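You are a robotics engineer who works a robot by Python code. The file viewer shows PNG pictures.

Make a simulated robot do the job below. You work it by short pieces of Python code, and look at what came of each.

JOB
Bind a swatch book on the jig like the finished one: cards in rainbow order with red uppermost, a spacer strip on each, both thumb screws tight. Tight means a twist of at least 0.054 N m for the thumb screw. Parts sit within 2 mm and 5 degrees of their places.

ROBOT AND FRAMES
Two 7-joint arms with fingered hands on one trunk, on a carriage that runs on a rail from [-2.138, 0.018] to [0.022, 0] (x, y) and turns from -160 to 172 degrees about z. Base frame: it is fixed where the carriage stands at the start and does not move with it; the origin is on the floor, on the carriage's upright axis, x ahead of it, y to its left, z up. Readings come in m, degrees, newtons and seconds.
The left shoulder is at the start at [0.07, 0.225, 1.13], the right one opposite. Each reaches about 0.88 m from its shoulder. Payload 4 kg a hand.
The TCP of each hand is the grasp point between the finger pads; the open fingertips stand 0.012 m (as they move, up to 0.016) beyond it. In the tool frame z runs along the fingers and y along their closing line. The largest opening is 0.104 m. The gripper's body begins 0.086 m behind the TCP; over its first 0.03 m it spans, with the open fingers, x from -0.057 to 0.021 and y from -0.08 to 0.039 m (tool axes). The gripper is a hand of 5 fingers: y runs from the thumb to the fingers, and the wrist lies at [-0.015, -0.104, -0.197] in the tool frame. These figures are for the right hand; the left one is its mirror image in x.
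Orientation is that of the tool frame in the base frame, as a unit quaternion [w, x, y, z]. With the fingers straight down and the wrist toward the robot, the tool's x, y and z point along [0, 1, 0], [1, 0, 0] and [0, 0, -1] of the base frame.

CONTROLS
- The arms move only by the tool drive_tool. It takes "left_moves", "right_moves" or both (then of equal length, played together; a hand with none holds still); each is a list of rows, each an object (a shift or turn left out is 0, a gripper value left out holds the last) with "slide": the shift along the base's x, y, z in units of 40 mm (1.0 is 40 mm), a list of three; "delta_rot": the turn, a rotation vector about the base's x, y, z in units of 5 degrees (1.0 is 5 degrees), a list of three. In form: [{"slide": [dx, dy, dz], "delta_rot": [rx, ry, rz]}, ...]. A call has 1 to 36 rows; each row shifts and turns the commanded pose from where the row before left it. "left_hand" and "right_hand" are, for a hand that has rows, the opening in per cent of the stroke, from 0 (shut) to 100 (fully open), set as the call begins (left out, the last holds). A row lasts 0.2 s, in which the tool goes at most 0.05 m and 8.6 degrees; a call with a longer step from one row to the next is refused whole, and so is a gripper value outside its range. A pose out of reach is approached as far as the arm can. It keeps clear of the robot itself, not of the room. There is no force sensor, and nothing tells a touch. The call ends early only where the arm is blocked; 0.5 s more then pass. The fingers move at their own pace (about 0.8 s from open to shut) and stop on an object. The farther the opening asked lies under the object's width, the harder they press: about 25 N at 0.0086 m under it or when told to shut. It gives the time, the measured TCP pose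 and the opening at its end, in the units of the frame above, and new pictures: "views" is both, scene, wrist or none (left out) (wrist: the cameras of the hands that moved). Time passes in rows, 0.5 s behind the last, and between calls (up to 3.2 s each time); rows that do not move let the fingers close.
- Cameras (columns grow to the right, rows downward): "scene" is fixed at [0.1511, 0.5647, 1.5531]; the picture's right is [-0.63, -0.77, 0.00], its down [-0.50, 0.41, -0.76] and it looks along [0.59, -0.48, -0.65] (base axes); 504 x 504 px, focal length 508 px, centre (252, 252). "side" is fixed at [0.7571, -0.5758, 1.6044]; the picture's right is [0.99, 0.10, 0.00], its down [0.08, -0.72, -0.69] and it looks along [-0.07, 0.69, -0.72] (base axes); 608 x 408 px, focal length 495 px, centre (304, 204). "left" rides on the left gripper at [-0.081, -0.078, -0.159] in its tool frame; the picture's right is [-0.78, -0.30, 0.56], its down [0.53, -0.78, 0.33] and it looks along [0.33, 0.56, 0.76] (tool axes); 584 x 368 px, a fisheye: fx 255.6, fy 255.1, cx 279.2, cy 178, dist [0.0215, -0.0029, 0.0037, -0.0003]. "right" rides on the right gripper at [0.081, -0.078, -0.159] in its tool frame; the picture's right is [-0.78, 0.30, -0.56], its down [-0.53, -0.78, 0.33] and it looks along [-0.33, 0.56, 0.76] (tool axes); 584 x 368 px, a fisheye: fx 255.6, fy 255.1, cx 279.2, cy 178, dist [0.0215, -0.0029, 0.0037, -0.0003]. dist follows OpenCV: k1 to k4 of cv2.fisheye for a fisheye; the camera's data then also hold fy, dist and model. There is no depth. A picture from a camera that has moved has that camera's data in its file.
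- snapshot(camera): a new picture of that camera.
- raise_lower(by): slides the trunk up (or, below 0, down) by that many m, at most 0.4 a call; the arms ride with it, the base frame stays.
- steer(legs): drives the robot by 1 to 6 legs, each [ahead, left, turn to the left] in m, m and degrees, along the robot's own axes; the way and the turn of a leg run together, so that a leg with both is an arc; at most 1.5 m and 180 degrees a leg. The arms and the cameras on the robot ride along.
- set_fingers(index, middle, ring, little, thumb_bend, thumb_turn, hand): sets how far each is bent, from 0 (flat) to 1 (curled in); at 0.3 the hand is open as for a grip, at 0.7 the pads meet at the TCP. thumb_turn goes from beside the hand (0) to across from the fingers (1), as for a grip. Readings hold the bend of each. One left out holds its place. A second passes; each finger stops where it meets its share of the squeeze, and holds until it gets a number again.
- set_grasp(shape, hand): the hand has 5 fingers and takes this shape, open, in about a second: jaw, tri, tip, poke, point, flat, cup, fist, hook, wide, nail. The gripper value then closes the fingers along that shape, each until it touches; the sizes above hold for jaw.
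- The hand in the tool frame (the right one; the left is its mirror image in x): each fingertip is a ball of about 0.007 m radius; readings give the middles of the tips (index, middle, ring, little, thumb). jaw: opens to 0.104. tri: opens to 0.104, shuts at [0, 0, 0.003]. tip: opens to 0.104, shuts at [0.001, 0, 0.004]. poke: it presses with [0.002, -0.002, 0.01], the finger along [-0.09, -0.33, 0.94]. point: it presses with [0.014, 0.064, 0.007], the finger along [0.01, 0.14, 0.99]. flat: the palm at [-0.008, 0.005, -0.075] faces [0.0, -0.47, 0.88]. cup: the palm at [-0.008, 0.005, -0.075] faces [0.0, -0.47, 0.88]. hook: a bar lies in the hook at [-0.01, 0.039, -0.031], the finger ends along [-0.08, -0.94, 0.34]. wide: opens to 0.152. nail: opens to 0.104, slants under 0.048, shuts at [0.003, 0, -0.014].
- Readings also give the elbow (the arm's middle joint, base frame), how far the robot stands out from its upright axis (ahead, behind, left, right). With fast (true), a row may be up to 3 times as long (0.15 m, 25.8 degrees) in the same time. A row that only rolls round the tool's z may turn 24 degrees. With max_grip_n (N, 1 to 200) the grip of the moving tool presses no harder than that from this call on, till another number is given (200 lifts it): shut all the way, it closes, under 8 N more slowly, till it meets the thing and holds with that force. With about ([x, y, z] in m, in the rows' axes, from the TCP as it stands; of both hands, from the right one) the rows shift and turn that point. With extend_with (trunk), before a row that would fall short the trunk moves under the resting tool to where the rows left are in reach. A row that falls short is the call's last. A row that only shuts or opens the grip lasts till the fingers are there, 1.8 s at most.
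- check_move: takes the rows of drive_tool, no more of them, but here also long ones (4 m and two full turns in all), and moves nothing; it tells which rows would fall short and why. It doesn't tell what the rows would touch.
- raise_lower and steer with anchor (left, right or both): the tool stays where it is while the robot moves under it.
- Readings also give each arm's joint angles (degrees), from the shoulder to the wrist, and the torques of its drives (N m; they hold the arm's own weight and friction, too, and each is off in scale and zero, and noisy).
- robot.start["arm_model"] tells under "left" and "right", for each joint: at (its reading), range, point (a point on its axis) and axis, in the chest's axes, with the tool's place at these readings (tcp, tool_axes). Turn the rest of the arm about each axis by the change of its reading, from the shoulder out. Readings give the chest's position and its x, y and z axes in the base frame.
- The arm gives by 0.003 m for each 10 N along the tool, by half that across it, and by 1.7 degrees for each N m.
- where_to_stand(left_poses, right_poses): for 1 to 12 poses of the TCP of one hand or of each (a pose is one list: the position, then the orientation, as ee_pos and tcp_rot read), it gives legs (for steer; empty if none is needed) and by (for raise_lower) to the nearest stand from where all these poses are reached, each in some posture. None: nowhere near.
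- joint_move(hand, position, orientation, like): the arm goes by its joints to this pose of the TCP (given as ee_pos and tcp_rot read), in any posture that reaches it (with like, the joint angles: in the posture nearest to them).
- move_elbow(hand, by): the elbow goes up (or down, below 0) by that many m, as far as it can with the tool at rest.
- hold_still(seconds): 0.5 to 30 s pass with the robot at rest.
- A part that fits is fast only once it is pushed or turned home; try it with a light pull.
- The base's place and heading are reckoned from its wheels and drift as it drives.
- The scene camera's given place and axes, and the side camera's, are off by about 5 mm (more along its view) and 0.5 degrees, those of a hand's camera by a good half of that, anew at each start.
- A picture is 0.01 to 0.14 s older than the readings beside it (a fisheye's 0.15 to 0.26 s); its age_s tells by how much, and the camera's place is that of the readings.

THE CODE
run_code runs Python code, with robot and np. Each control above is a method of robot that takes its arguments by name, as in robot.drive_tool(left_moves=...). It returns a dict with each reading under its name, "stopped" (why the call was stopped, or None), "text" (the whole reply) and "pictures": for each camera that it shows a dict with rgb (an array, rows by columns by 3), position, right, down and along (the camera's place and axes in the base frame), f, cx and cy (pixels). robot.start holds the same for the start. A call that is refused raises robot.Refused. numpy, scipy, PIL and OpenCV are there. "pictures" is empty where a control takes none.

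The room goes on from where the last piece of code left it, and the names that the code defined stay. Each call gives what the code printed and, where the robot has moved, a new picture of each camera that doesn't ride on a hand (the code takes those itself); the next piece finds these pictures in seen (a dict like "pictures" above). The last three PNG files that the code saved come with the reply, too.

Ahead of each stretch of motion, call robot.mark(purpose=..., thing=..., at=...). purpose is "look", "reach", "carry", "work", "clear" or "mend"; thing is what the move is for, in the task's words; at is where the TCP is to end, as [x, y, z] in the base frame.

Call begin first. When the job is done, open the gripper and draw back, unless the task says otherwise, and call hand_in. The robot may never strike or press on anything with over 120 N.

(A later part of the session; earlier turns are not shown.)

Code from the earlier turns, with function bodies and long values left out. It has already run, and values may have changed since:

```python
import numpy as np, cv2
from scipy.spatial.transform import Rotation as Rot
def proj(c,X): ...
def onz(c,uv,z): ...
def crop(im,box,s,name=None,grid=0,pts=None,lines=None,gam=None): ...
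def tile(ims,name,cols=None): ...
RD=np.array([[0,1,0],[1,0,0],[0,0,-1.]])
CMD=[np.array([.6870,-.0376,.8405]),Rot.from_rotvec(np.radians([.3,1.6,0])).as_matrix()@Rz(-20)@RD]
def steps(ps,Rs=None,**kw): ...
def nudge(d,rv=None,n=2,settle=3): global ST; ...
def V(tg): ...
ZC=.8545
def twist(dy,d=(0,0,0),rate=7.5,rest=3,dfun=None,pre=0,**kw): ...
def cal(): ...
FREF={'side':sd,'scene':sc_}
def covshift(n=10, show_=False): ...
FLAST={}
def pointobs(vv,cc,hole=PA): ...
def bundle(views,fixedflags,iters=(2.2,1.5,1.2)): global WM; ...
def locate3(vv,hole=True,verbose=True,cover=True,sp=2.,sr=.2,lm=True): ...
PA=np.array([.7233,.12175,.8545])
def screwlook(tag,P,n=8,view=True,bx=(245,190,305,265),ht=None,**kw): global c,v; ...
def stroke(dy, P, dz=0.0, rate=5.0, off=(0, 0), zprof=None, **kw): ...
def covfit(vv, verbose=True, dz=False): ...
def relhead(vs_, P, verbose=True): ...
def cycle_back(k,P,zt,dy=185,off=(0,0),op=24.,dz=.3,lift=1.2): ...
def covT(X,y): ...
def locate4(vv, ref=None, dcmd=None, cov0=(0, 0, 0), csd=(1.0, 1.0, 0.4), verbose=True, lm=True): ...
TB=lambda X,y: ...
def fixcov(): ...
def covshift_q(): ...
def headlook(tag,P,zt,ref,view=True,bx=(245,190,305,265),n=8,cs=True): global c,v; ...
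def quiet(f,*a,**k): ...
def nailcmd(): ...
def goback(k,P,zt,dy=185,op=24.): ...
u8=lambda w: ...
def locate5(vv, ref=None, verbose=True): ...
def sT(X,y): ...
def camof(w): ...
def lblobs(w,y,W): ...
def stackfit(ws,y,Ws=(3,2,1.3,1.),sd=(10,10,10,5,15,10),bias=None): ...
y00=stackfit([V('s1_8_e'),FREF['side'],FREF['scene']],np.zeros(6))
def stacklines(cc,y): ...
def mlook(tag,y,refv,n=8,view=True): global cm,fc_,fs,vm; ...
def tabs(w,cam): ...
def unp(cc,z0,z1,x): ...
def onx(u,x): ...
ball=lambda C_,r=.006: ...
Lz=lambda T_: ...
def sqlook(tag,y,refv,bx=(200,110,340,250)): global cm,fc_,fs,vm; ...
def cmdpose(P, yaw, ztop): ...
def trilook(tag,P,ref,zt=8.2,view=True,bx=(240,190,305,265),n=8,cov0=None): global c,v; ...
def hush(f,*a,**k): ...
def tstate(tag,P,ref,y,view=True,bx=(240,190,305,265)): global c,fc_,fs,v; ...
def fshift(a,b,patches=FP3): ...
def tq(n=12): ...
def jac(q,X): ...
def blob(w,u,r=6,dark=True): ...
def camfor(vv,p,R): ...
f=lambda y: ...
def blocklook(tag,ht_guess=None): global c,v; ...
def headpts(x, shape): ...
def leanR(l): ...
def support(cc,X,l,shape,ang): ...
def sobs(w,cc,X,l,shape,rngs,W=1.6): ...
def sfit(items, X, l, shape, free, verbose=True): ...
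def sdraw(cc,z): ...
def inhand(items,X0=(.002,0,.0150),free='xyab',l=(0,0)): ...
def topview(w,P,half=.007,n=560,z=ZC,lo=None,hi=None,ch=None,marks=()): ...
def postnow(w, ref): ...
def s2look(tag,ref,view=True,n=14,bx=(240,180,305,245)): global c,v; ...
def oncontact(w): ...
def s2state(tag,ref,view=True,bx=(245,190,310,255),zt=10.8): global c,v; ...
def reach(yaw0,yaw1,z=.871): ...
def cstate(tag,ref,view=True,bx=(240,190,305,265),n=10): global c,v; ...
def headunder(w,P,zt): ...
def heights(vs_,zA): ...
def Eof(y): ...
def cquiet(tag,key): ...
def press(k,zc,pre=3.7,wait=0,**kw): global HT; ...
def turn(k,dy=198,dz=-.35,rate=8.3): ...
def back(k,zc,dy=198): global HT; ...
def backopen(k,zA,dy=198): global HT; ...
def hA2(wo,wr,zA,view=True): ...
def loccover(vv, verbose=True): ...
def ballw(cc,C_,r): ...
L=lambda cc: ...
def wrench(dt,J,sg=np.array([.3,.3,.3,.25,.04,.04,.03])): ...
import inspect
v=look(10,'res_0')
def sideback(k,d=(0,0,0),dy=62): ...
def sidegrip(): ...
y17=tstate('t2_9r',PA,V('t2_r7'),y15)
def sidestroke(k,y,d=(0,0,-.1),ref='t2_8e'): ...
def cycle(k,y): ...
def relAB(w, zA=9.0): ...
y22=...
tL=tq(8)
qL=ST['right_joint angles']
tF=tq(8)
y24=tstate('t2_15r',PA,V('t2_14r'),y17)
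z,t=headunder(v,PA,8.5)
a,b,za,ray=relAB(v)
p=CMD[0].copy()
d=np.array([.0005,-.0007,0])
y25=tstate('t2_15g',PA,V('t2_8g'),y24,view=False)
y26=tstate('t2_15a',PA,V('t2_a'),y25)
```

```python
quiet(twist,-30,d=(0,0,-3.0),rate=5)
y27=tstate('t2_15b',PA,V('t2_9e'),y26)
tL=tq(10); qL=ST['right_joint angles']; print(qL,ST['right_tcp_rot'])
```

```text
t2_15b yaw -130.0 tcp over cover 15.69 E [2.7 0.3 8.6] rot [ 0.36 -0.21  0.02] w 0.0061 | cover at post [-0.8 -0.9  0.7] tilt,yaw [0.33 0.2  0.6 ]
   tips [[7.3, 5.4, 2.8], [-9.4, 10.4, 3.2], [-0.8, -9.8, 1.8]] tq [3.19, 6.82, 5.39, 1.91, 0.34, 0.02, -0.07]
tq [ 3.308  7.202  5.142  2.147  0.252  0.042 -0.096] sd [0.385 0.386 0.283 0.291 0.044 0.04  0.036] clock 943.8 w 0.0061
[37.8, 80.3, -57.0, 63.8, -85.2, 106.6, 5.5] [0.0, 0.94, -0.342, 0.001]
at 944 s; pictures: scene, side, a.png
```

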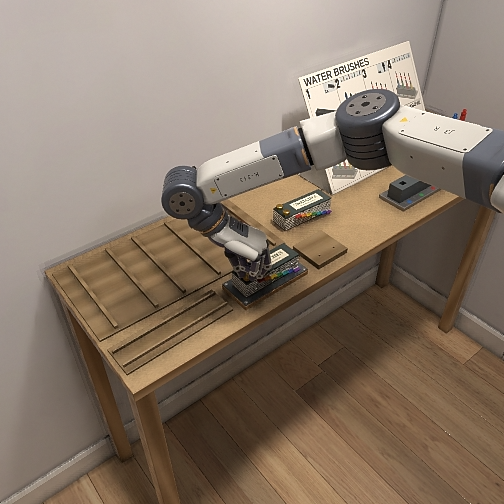

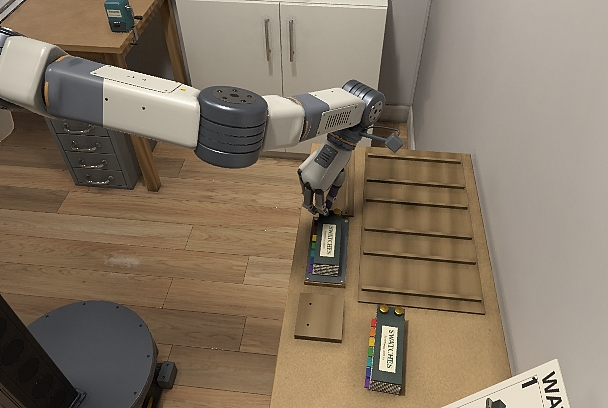

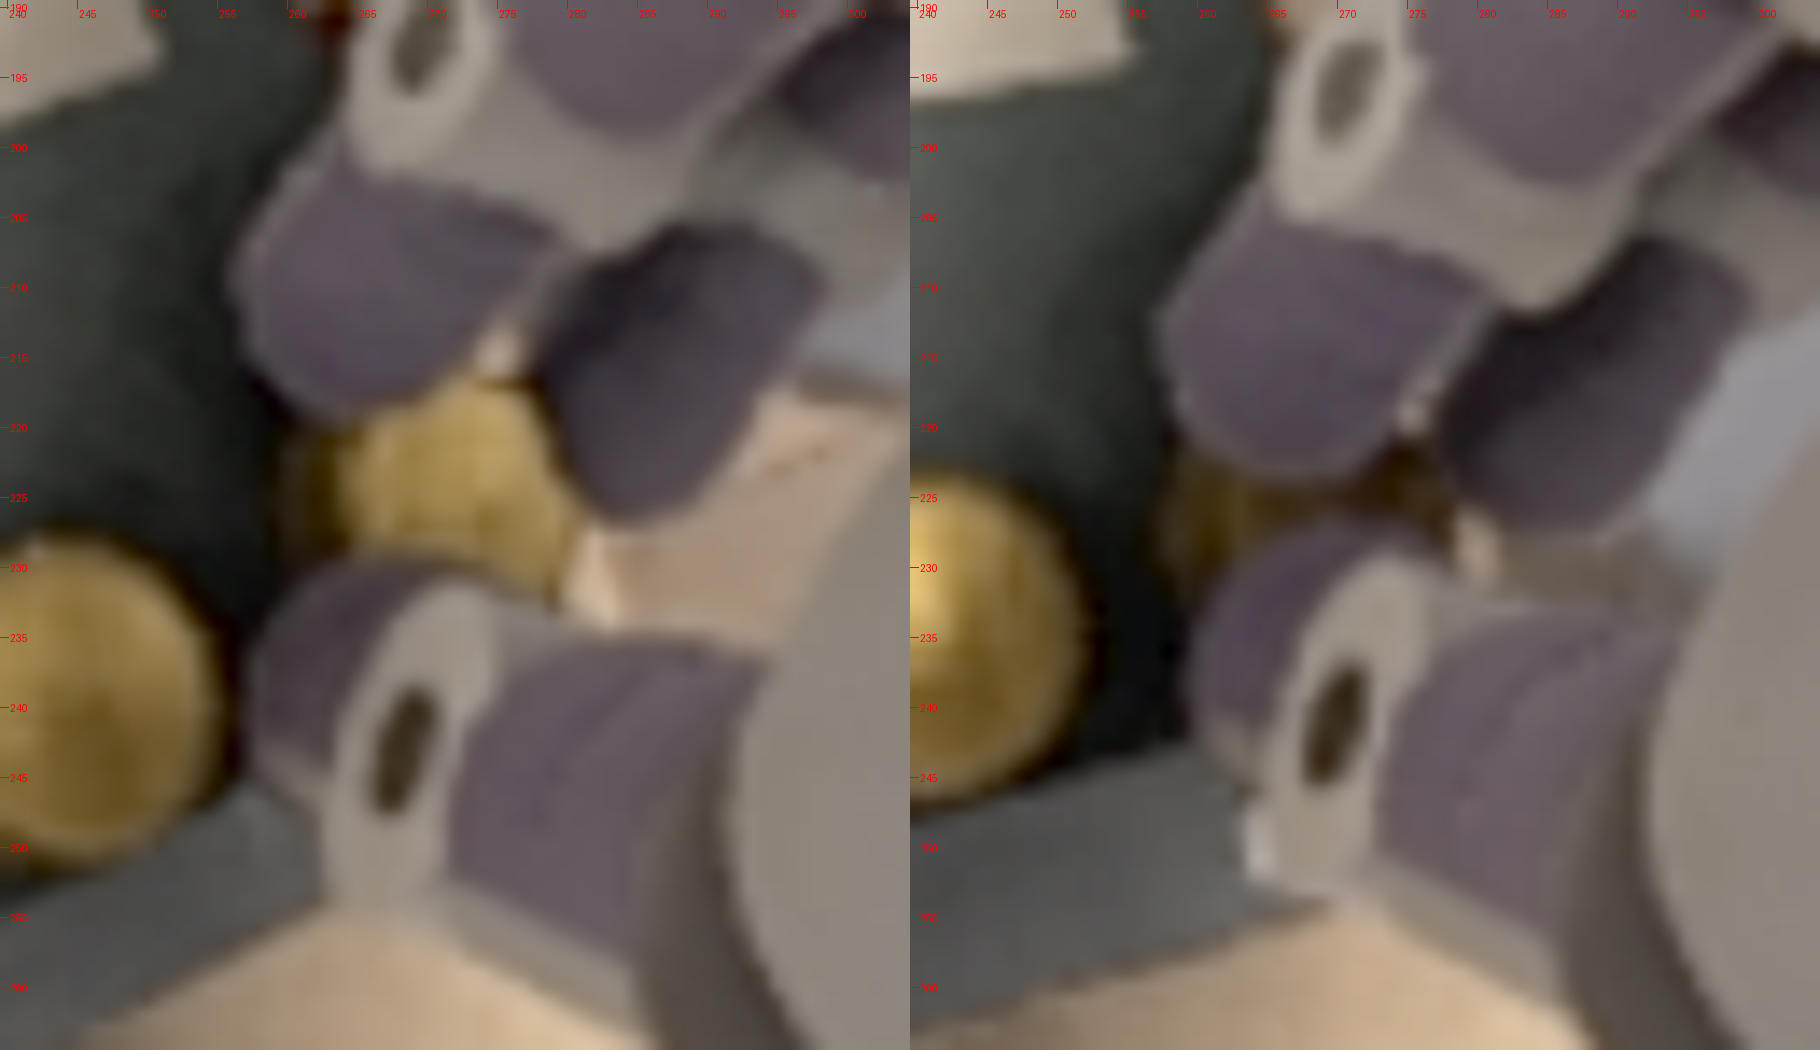

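```python
p=CMD[0].copy()
quiet(steps,[p+[0,0,.0065*s] for s in (.35,.7,1)])
p=CMD[0].copy(); quiet(steps,[p]*2,right_hand=19.,max_grip_n=30)
y28=tstate('t2_15o',PA,V('t2_14o'),y27)
tF=tq(10); print(ST['right_joint angles'],ST['right_tcp_rot'])
J=jac(qL,PA+[0,0,.008]); w_=wrench(tL-tF,J); print(J.round(3))
fshift(V('t2_15b'),v)
```

```text
t2_15o yaw -130.0 tcp over cover 15.35 E [2.8 1.1 1.7] rot [ 0.41 -0.18 -0.  ] w 0.0197 | cover at post [-0.7 -0.5  0.8] tilt,yaw [0.45 0.01 0.43]
   tips [[9.2, 16.5, 4.2], [-8.5, 16.9, 4.2], [0.3, -18.9, 3.0]] tq [6.26, 10.16, 7.62, 2.24, -0.11, 0.71, -0.01]
tq [ 6.29   9.81   7.82   1.833 -0.031  0.741 -0.046] sd [0.356 0.197 0.324 0.298 0.029 0.034 0.045] clock 951.1 w 0.0204
[37.9, 80.3, -57.0, 63.9, -85.2, 106.7, 5.6] [0.001, 0.94, -0.342, -0.001]
dtau [-2.982 -2.608 -2.678  0.314  0.283 -0.699 -0.05 ] wrench [-1.619 -1.103 -9.791  0.024  0.017 -0.076] sd [0.517 0.04 ] res [ 0.21 -0.76  0.47 -0.07 -0.03  0.02  0.01]
[[ 0.096  0.354  0.229  0.965 -0.262  0.   ]
 [ 0.348 -0.36   0.331 -0.207 -0.762 -0.613]
 [ 0.073  0.297  0.183  0.978 -0.159 -0.133]
 [-0.231  0.177 -0.013  0.176  0.298  0.938]
 [-0.19   0.128 -0.003  0.53   0.774 -0.345]
 [-0.114 -0.169  0.106 -0.812  0.581  0.057]
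 [ 0.022 -0.033  0.008 -0.386 -0.461 -0.799]]
   finger shift px {'thumb eye': ([-1.3, -2.28], 0.33), 'thumb tip': ([-0.14, -2.63], 0.51), 'index': ([-0.09, -7.86], 0.51), 'middle': ([-4.4, -4.18], 0.47)}
at 951 s; pictures: scene, side, a.png
```

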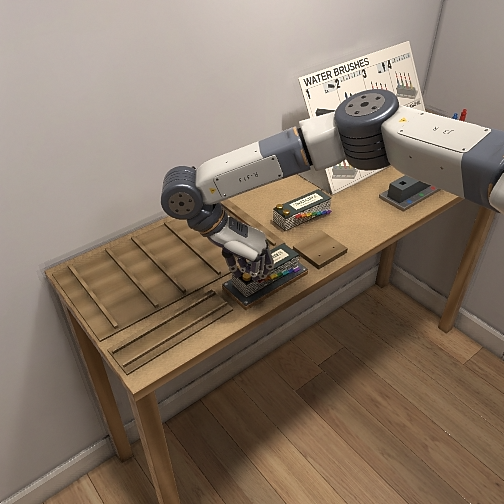

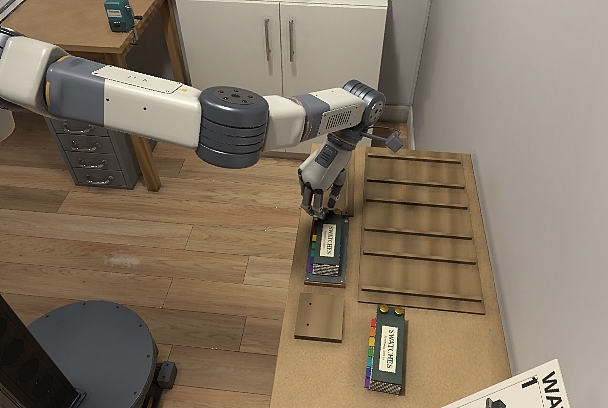

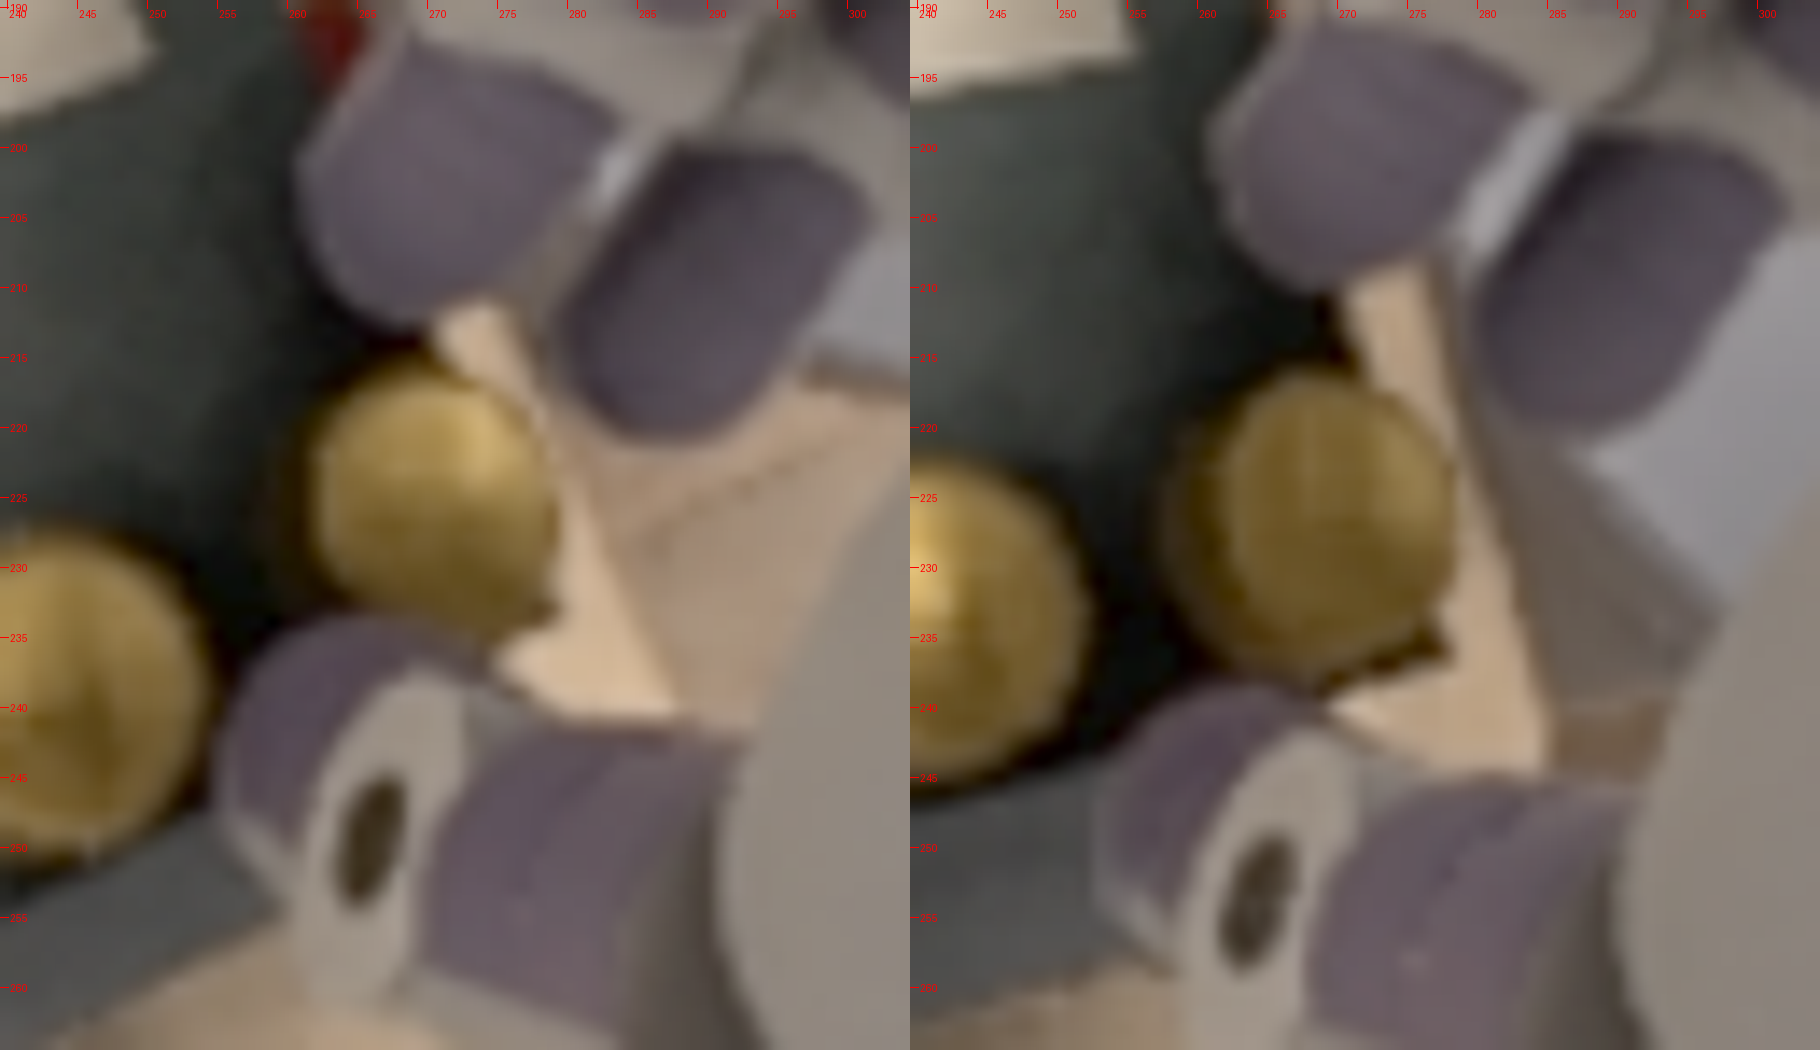

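```python
print('cmd z',(CMD[0][2]-ZC)*1e3)
quiet(twist,28,d=(0,-.2,-3.8),rate=6,rest=2)
y29=tstate('t2_16r',PA,V('t2_15r'),y28)
z,t=headunder(v,PA,8.4); print('head',(z[:2]-PA[:2]*1e3).round(2),'in tool',(t*1e3).round(1),ST['clock'],ST['right_ee_pos'])
```

```text
cmd z 13.600000000000056
t2_16r yaw -102.0 tcp over cover 11.54 E [2.7 0.2 1.7] rot [ 0.03 -0.01 -0.32] w 0.0204 | cover at post [-0.5 -0.6 -0.1] tilt,yaw [ 0.2  -0.31  0.5 ]
   tips [[9.2, 16.5, 4.2], [-8.5, 16.9, 4.2], [-0.3, -18.2, 2.5]] tq [5.86, 8.75, 8.28, 2.04, -0.26, 0.75, 0.09]
head [-0.54 -0.8 ] in tool [-1.4  0.9  3.1] 952.8 [0.7229, 0.1206, 0.8662]
at 953 s; pictures: scene, side, a.png
```

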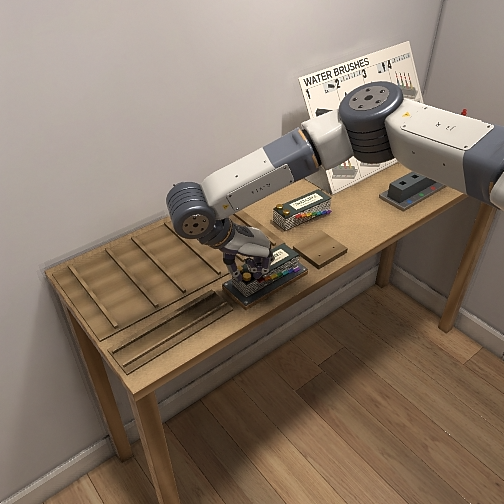

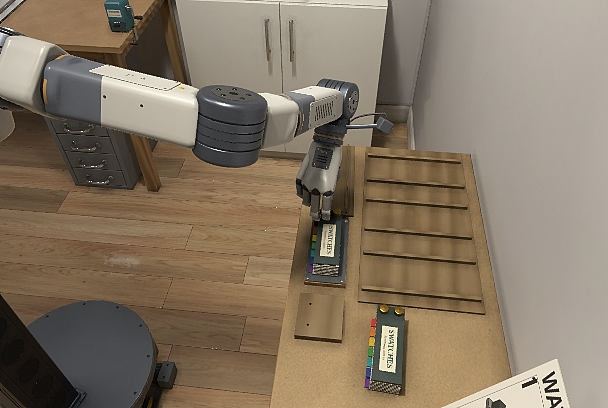

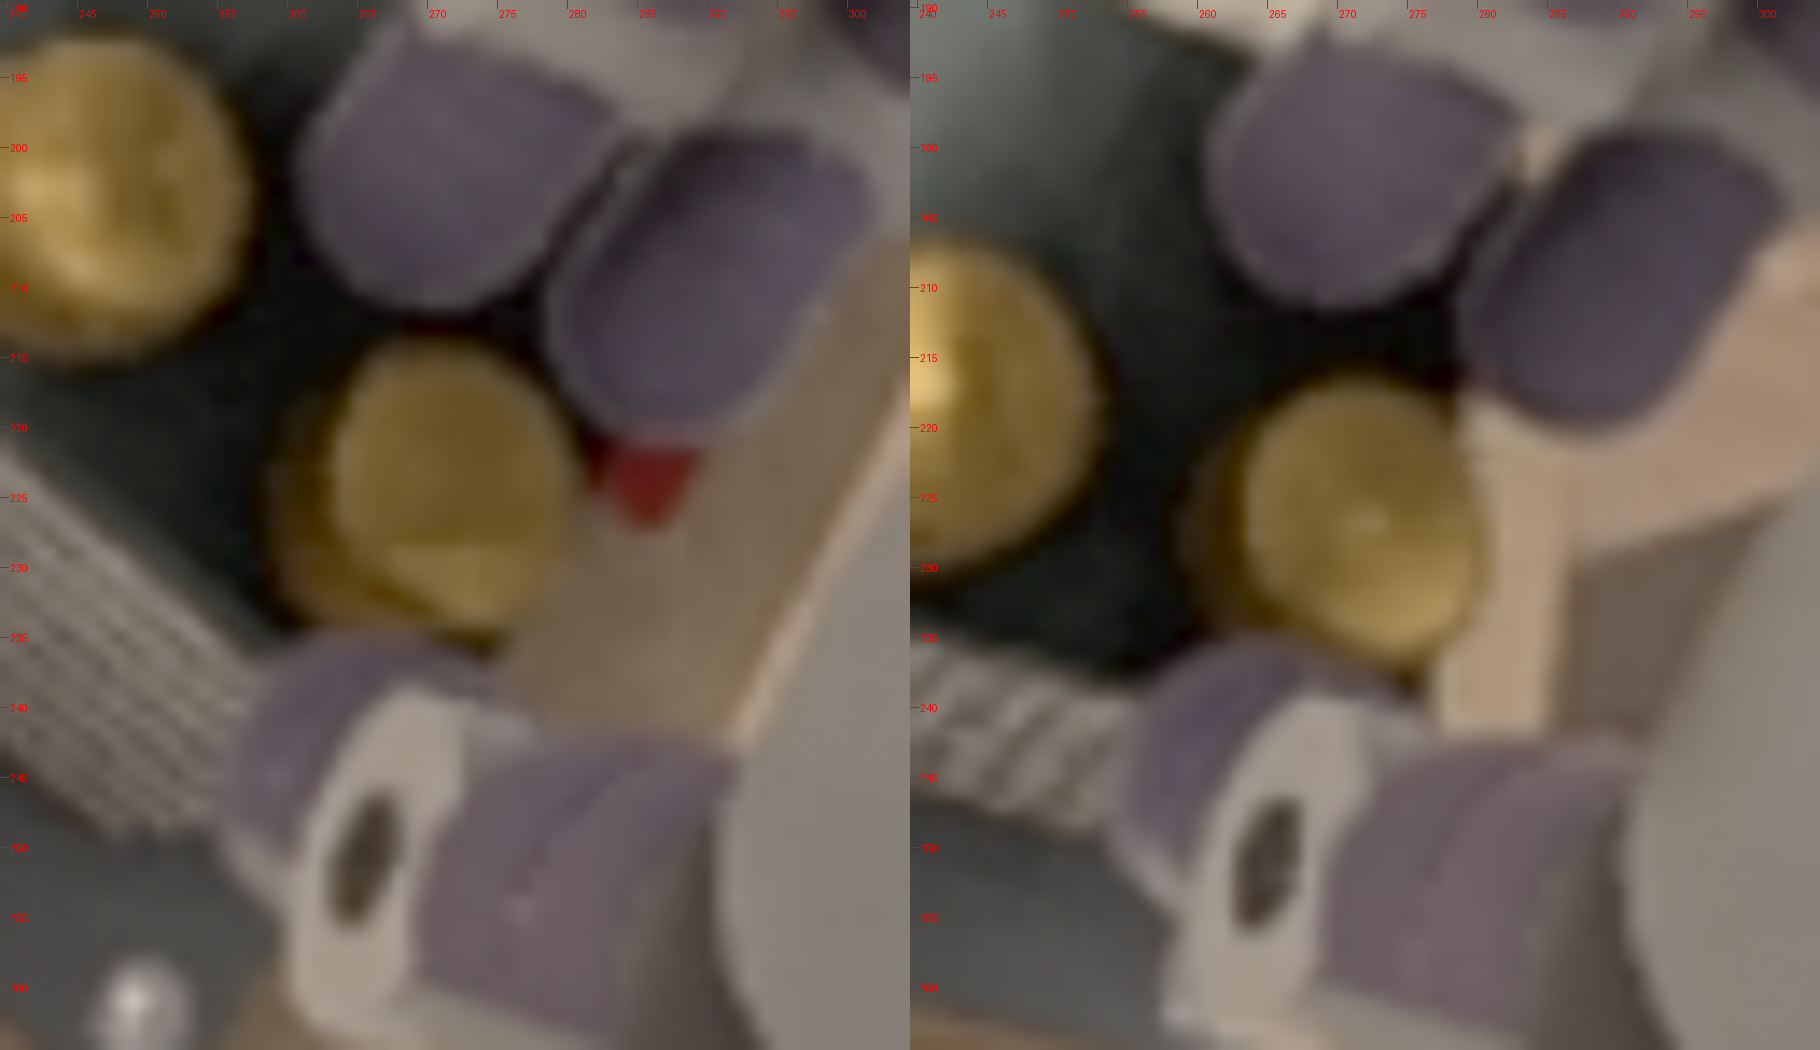

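```python
sidegrip()
p=CMD[0].copy(); quiet(steps,[p]*4,max_grip_n=14)
y30=tstate('t2_16g',PA,V('t2_15a'),y29); print(ST['right_ee_pos'],ST['right_bend'])
```

```text
t2_16g yaw -102.0 tcp over cover 11.34 E [2.8 0.4 1.5] rot [ 0.14  0.01 -0.33] w 0.0052 | cover at post [-1.3 -1.6  0.4] tilt,yaw [ 0.34 -0.01  0.97]
   tips [[8.4, 4.7, 2.3], [-9.8, 10.8, 3.7], [-1.0, -10.8, 3.8]] tq [6.68, 9.85, 8.15, 2.04, -0.29, 0.73, -0.07]
[0.7222, 0.1206, 0.8671] [0.71, 0.67, 1.0, 1.0, 0.68, 1.0]
at 956 s; pictures: scene, side, a.png
```

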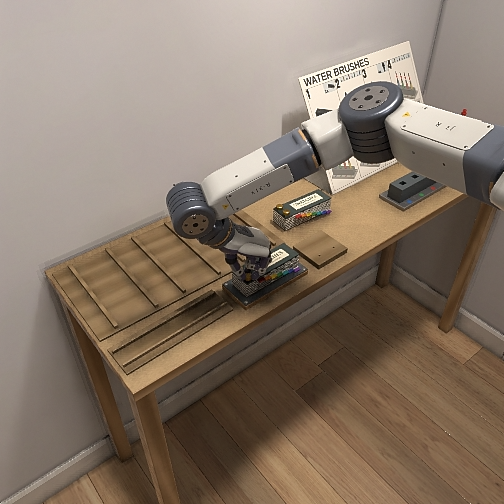

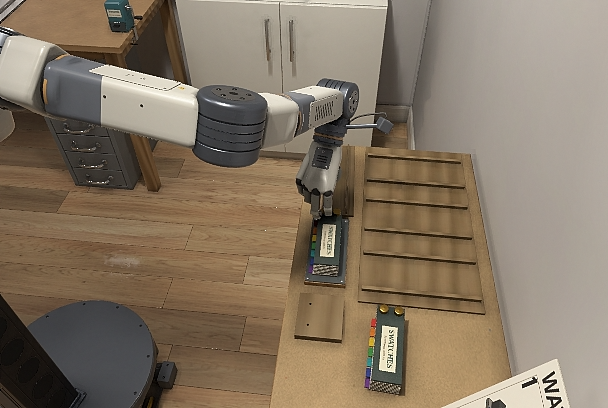

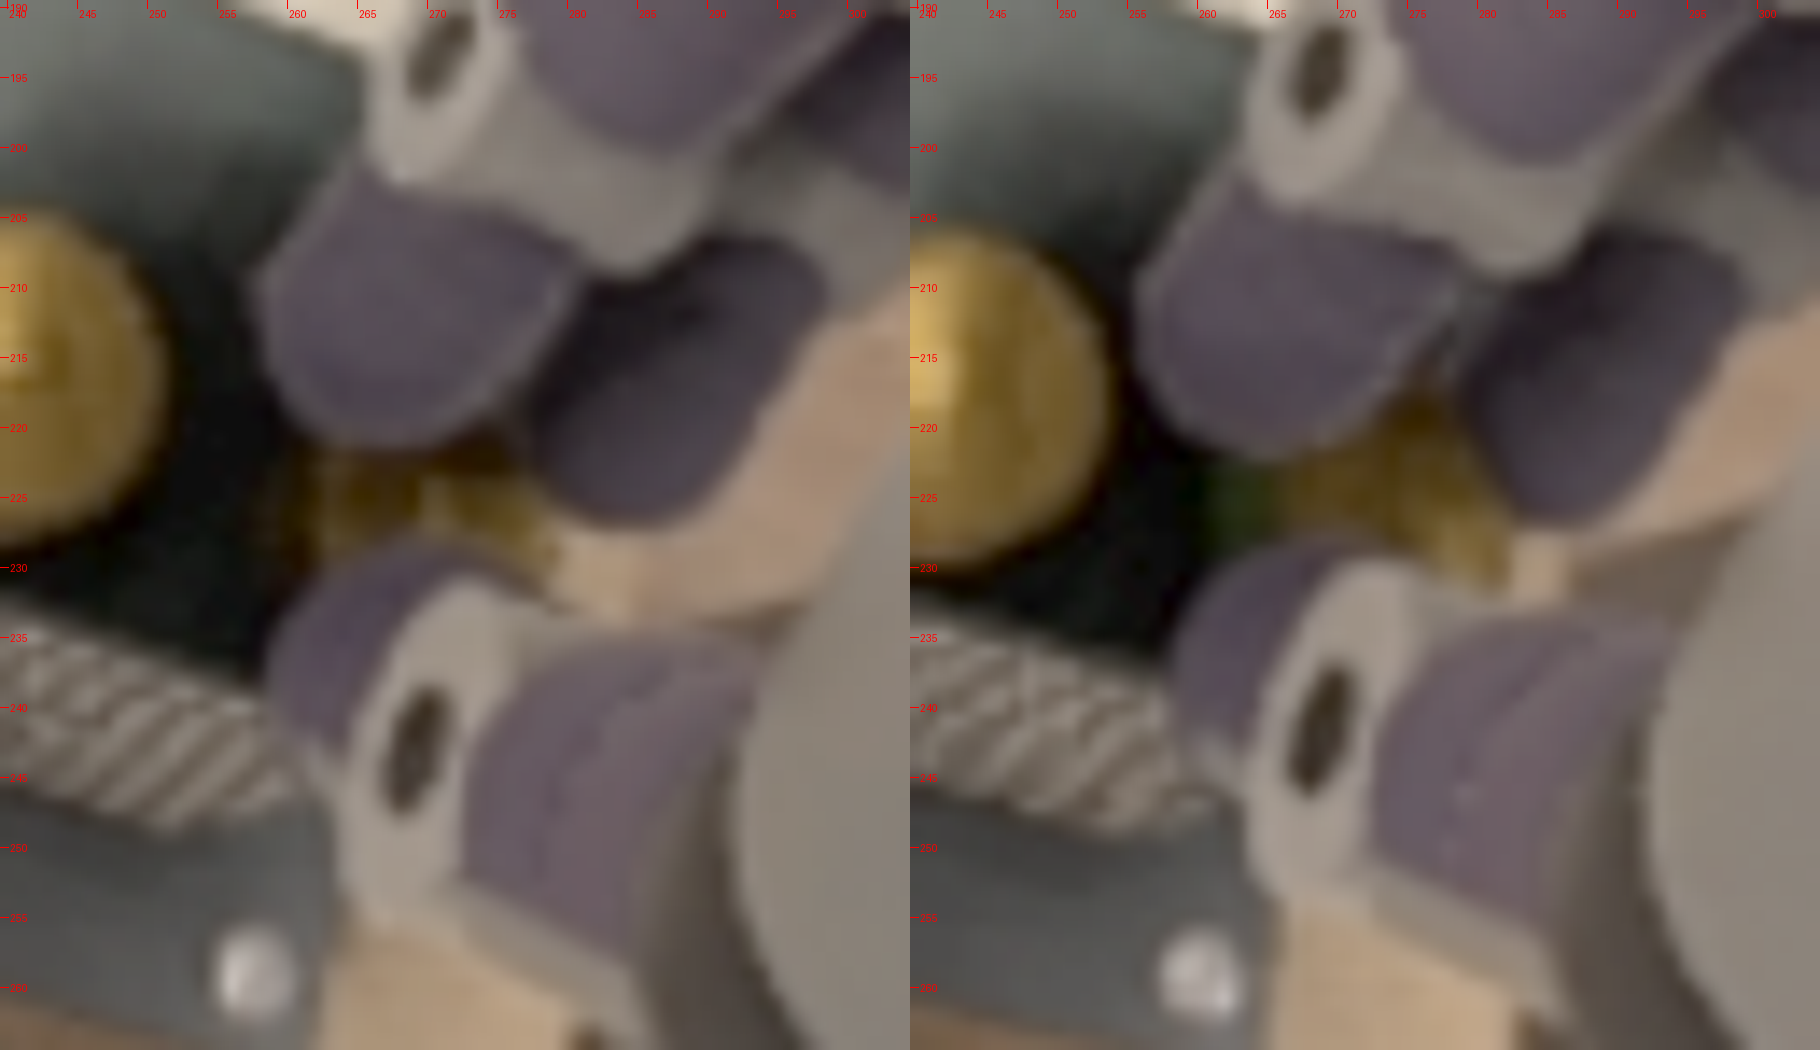

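```python
HT=np.array([-.0017,.0013,.003])
quiet(twist,-14,d=(.3,.5,-.6),rate=3.5)
y31=tstate('t2_16a',PA,V('t2_16g'),y30); print(ST['right_ee_pos'],ST['right_bend'])
fshift(V('t2_16g'),v)
tL=tq(12); qL=ST['right_joint angles']
```

```text
t2_16a yaw -116.0 tcp over cover 11.53 E [2.2 0.3 2.3] rot [0.01 0.08 0.13] w 0.0056 | cover at post [-3.1 -1.4  1. ] tilt,yaw [ 0.62 -0.23  1.73]
   tips [[8.4, 4.7, 2.3], [-9.8, 10.8, 3.7], [-2.2, -10.7, 2.0]] tq [6.32, 9.87, 8.01, 2.22, -0.05, 0.74, -0.01]
[0.7209, 0.12, 0.8677] [0.71, 0.67, 1.0, 1.0, 0.67, 1.0]
   finger shift px {'thumb eye': ([2.19, -0.05], 0.97), 'thumb tip': ([2.41, 0.58], 0.83), 'index': ([0.82, 1.19], 0.92), 'middle': ([0.91, 0.5], 0.82)}
tq [ 6.337  9.831  8.112  1.844 -0.092  0.743  0.024] sd [0.303 0.365 0.327 0.246 0.049 0.044 0.027] clock 964.5 w 0.0056
at 964 s; pictures: scene, side, a.png
```

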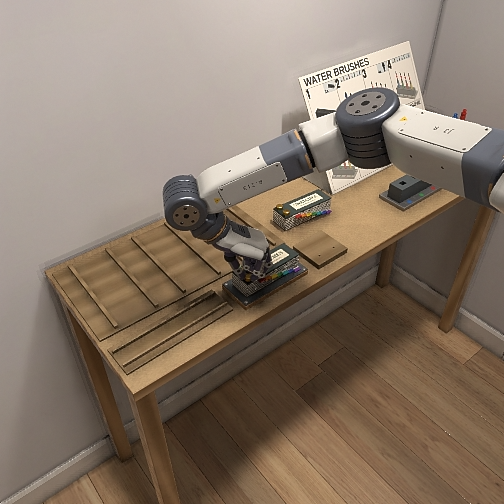

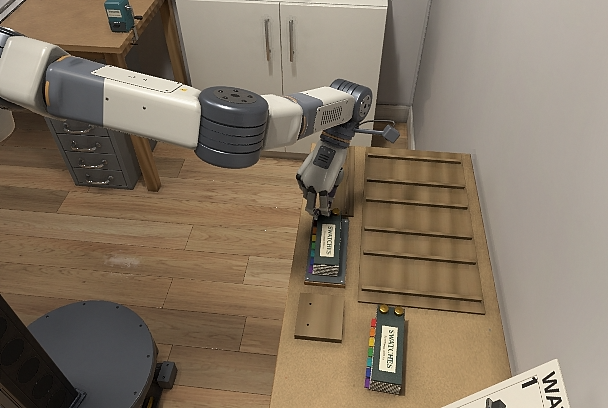

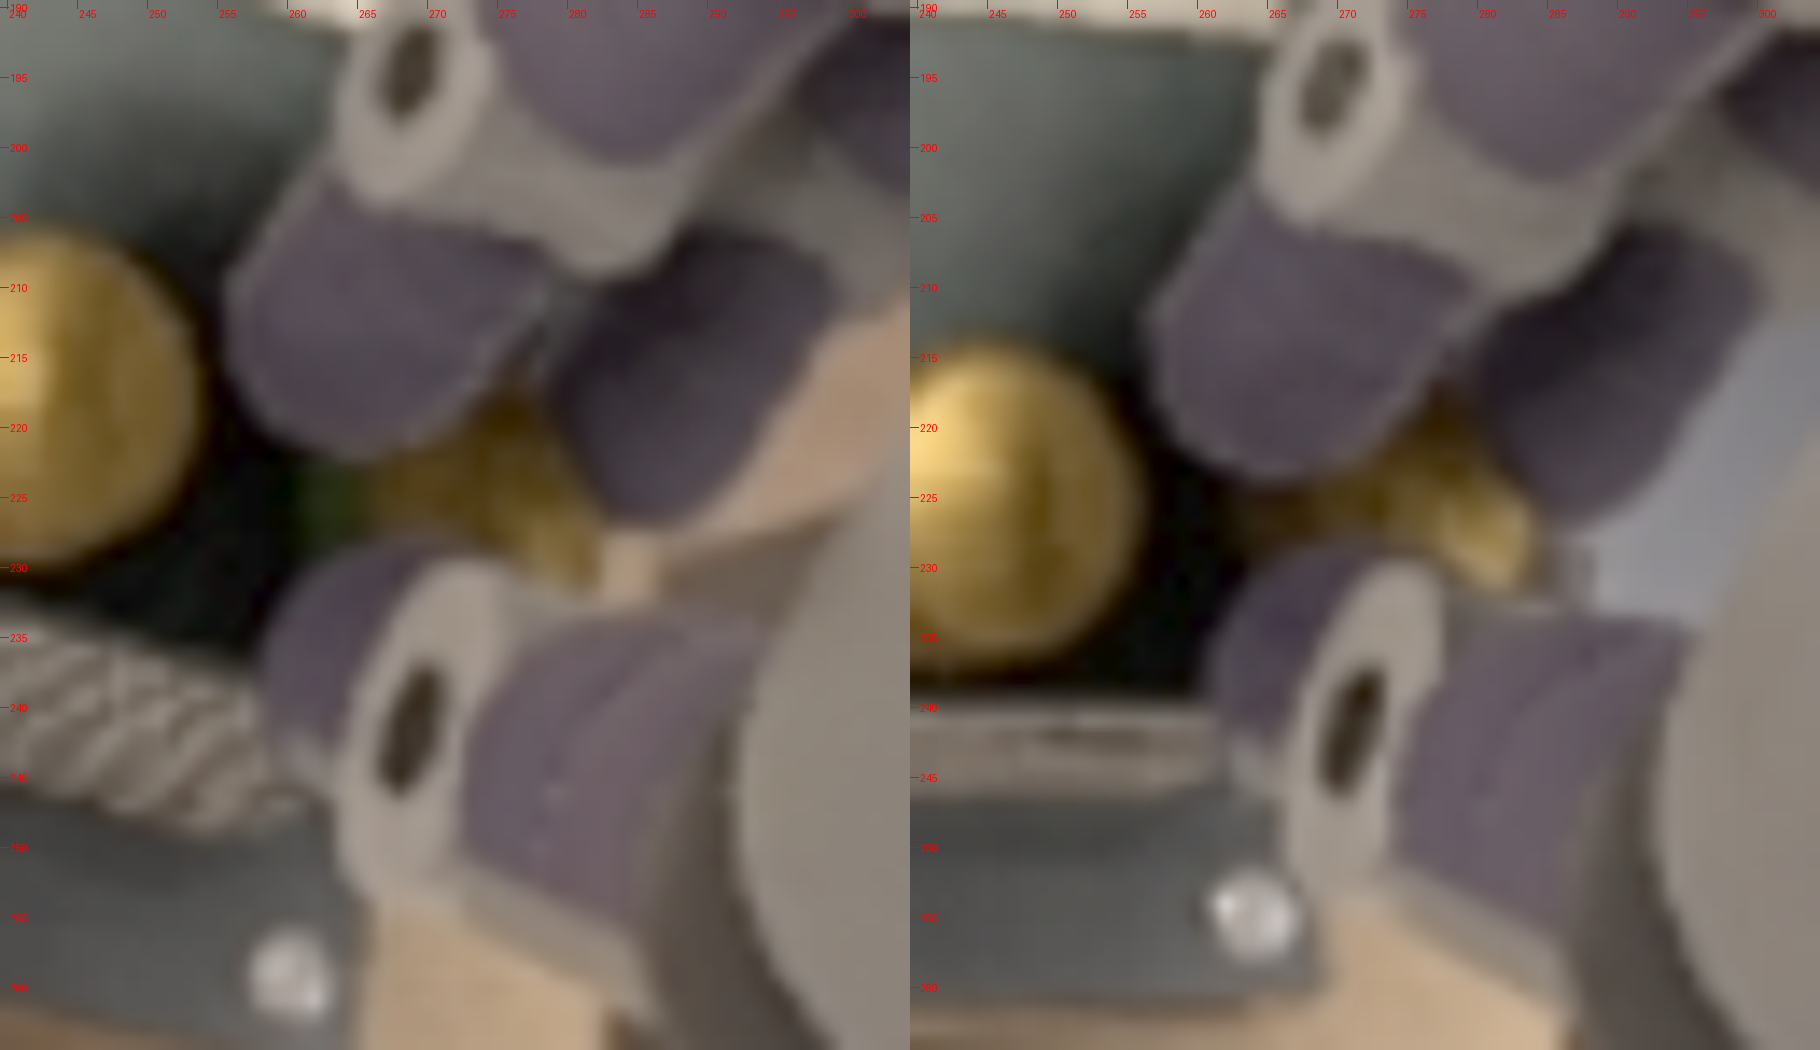

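```python
p=CMD[0].copy(); quiet(steps,[p]*3,right_hand=22.,max_grip_n=30)
y32=tstate('t2_16o',PA,V('t2_16r'),y30); print(ST['right_ee_pos'],ST['right_joint angles'],qL)
tF=tq(12)
J=jac(qL,PA+[0,0,.008]); w_=wrench(tL-tF,J); print(J.round(3))
```

```text
t2_16o yaw -116.0 tcp over cover 12.18 E [2.6 0.6 3. ] rot [ 0.29 -0.01 -0.23] w 0.0235 | cover at post [-0.5 -0.8  0.6] tilt,yaw [0.35 0.51 0.46]
   tips [[8.0, 18.1, 3.7], [-8.7, 18.6, 3.8], [0.0, -20.1, 3.1]] tq [6.32, 9.61, 8.5, 1.8, -0.15, 0.73, -0.01]
[0.721, 0.1202, 0.8678] [37.3, 81.1, -57.6, 69.5, -91.6, 105.8, -2.7] [37.5, 80.8, -57.7, 69.2, -92.0, 106.4, -3.3]
tq [ 6.218  9.725  7.958  1.872 -0.176  0.747 -0.037] sd [0.376 0.264 0.302 0.261 0.033 0.056 0.051] clock 972.0 w 0.0235
dtau [ 0.119  0.106  0.154 -0.028  0.084 -0.005  0.061] wrench [-0.108  0.265  0.308  0.004  0.003 -0.092] sd [0.521 0.04 ] res [ 0.04 -0.08 -0.01  0.01 -0.    0.    0.  ]
[[ 0.096  0.353  0.229  0.965 -0.262  0.   ]
 [ 0.348 -0.358  0.331 -0.208 -0.765 -0.609]
 [ 0.074  0.299  0.185  0.978 -0.165 -0.127]
 [-0.238  0.175 -0.014  0.174  0.315  0.933]
 [-0.2    0.103 -0.018  0.454  0.815 -0.36 ]
 [-0.099 -0.175  0.106 -0.879  0.475 -0.033]
 [ 0.029 -0.026  0.008 -0.266 -0.548 -0.793]]
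at 972 s; pictures: scene, side, a.png
```

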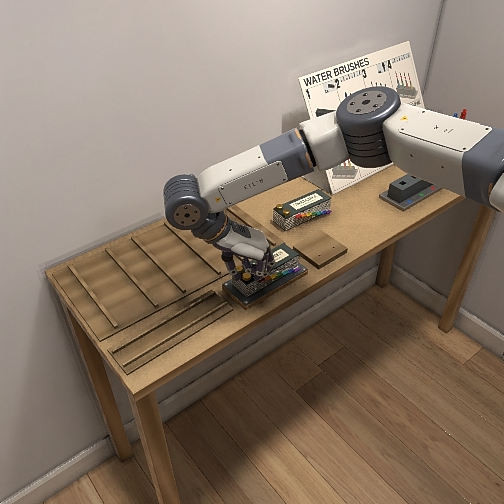

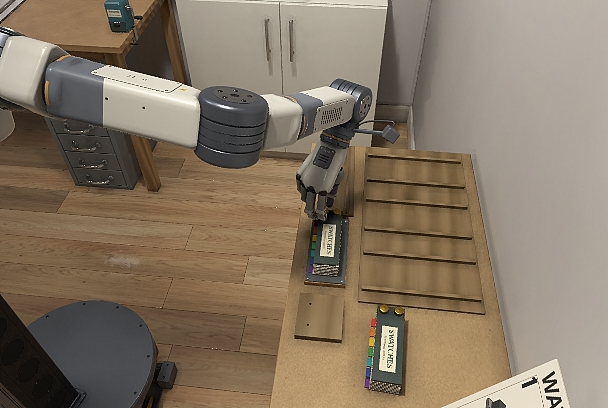

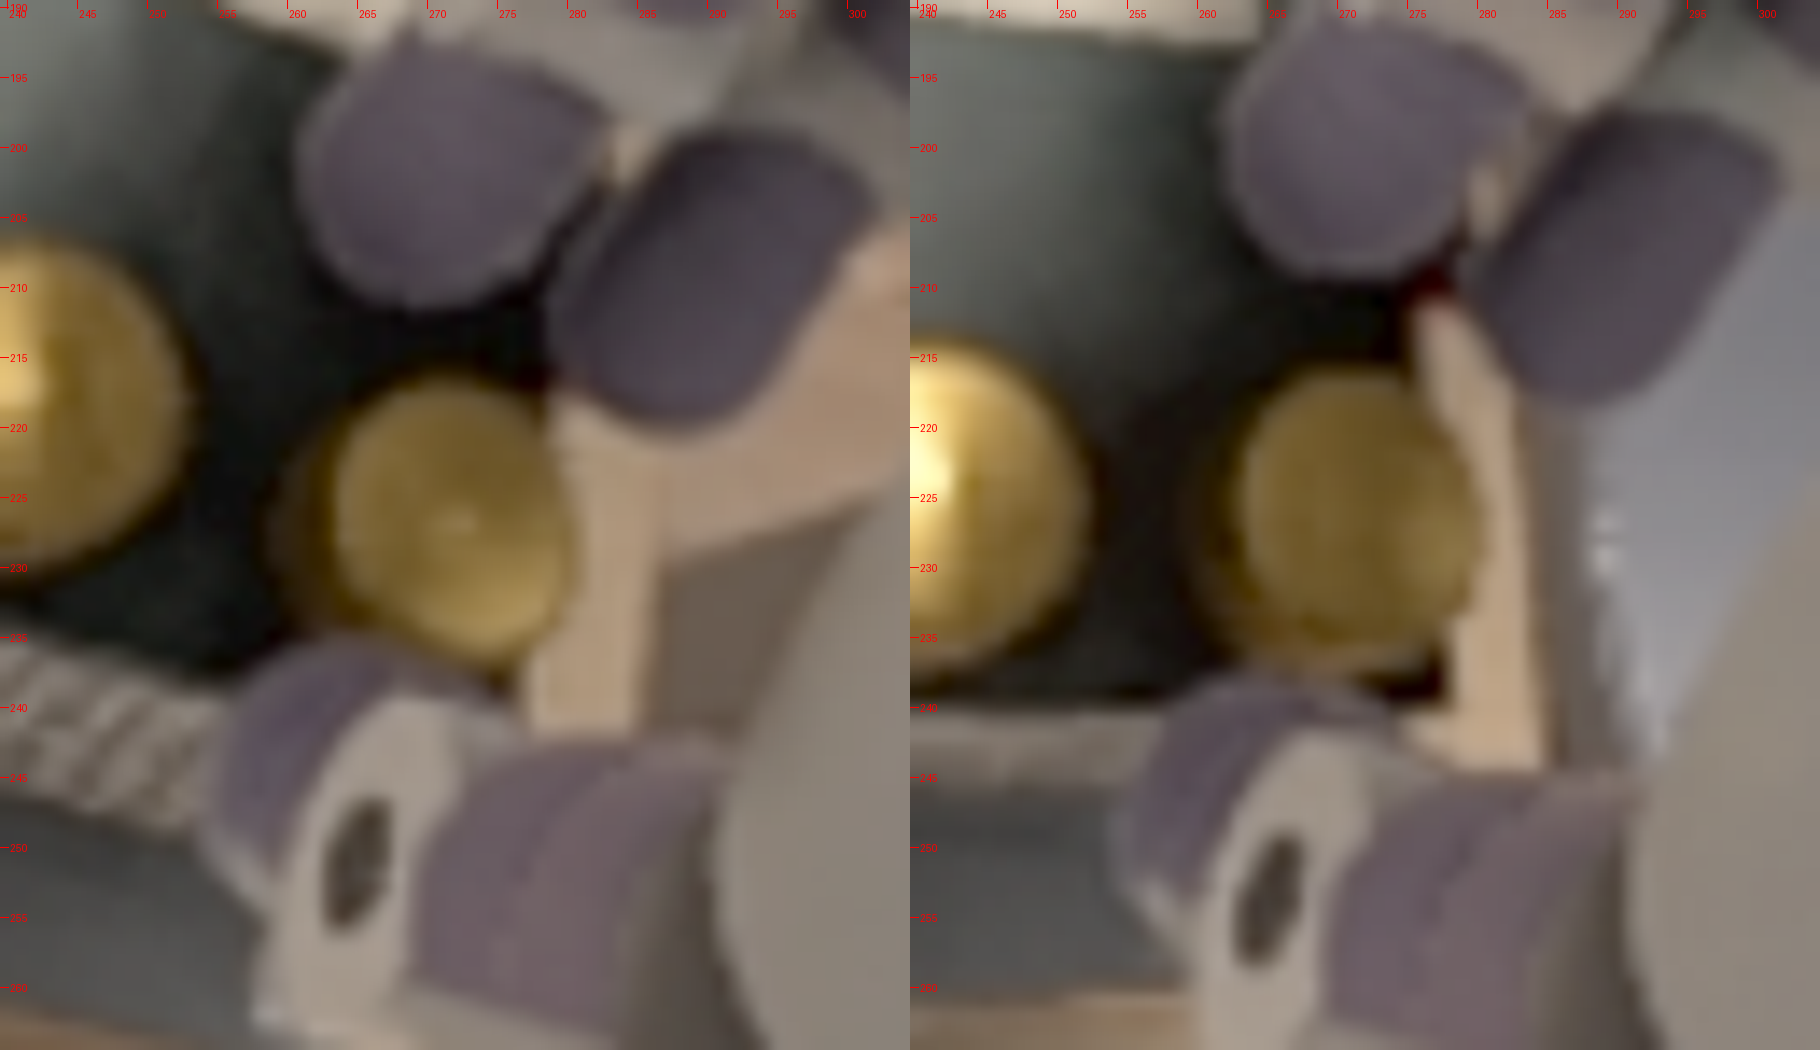

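```python
o=covshift(16)
for cam in ('side','scene'):
    a=tabs(FREF[cam],cam); b=tabs(FLAST[cam],cam)
    print(cam,{k:((b[k][0]-a[k][0]).round(1).tolist(),a[k][1],b[k][1]) for k in a if k in b})
print('stack',(y32-y00).round(2))
tile([crop(u8(FREF['side']),(295,205,360,295),10,grid=10,gam=.7),crop(u8(FLAST['side']),(295,205,360,295),10,grid=10,gam=.7),crop(u8(FLAST['side']),(352,305,417,395),10,grid=10,gam=.7)],'a.png')
tile([crop(u8(FREF['scene']),(218,232,312,312),10,grid=10,gam=.7),crop(u8(FLAST['scene']),(218,232,312,312),10,grid=10,gam=.7)],'b.png')
print(FREF['side'].get('tag'),FREF['scene'].get('tag'))
```

```text
side [([-0.13, -0.27], 0.89), ([-0.08, -0.05], 0.95), None]
scene [None, None, ([0.14, -0.42], 0.94)]
Traceback (most recent call last):
  File "code448", line 3, in <module>
    a=tabs(FREF[cam],cam); b=tabs(FLAST[cam],cam)
  File "code370", line 11, in tabs
    if wt.sum()>3: cu=np.array([(wt*xx).sum(),(wt*yy).sum()])/wt.sum(); out[nm]=(onz(w,cu,z)[:2]*1e3).round(1),round(float(wt.sum()))
                                                                                 ~~~^^^^^^^^
TypeError: 'numpy.ndarray' object is not callable
at 972 s; pictures: none, as the robot has not moved
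```

```python
print(type(onz),type(ray))
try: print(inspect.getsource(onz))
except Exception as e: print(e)
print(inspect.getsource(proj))
import linecache,re
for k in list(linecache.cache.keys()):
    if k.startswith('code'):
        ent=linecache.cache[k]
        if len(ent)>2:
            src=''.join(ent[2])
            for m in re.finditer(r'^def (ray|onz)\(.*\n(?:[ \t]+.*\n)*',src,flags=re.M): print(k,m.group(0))
```

```text
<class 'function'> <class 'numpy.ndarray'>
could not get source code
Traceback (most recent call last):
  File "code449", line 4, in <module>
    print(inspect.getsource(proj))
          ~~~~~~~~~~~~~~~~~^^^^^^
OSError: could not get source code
at 972 s; pictures: none, as the robot has not moved
```

```python
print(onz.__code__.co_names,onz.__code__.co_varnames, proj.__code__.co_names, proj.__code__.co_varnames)
import dis; dis.dis(onz)
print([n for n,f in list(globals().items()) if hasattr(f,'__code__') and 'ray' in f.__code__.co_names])
print(FLAST['side'].keys())
```

```text
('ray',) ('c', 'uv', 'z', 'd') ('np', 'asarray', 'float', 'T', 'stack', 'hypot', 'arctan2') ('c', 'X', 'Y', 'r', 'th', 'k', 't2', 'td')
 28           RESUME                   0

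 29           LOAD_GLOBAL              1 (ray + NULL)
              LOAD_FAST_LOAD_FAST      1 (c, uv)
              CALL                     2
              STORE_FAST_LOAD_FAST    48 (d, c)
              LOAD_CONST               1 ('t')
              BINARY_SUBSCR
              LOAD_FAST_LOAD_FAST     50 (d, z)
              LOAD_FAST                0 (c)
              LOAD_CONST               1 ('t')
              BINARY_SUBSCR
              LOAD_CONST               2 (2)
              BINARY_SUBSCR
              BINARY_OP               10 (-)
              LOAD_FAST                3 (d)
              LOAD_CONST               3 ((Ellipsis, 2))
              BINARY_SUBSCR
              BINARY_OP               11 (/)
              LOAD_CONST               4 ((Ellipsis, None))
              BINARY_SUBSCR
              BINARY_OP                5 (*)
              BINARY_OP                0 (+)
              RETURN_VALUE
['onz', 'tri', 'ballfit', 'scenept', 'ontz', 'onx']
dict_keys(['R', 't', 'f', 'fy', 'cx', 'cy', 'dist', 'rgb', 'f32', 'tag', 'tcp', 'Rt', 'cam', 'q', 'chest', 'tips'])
at 972 s; pictures: none, as the robot has not moved
```

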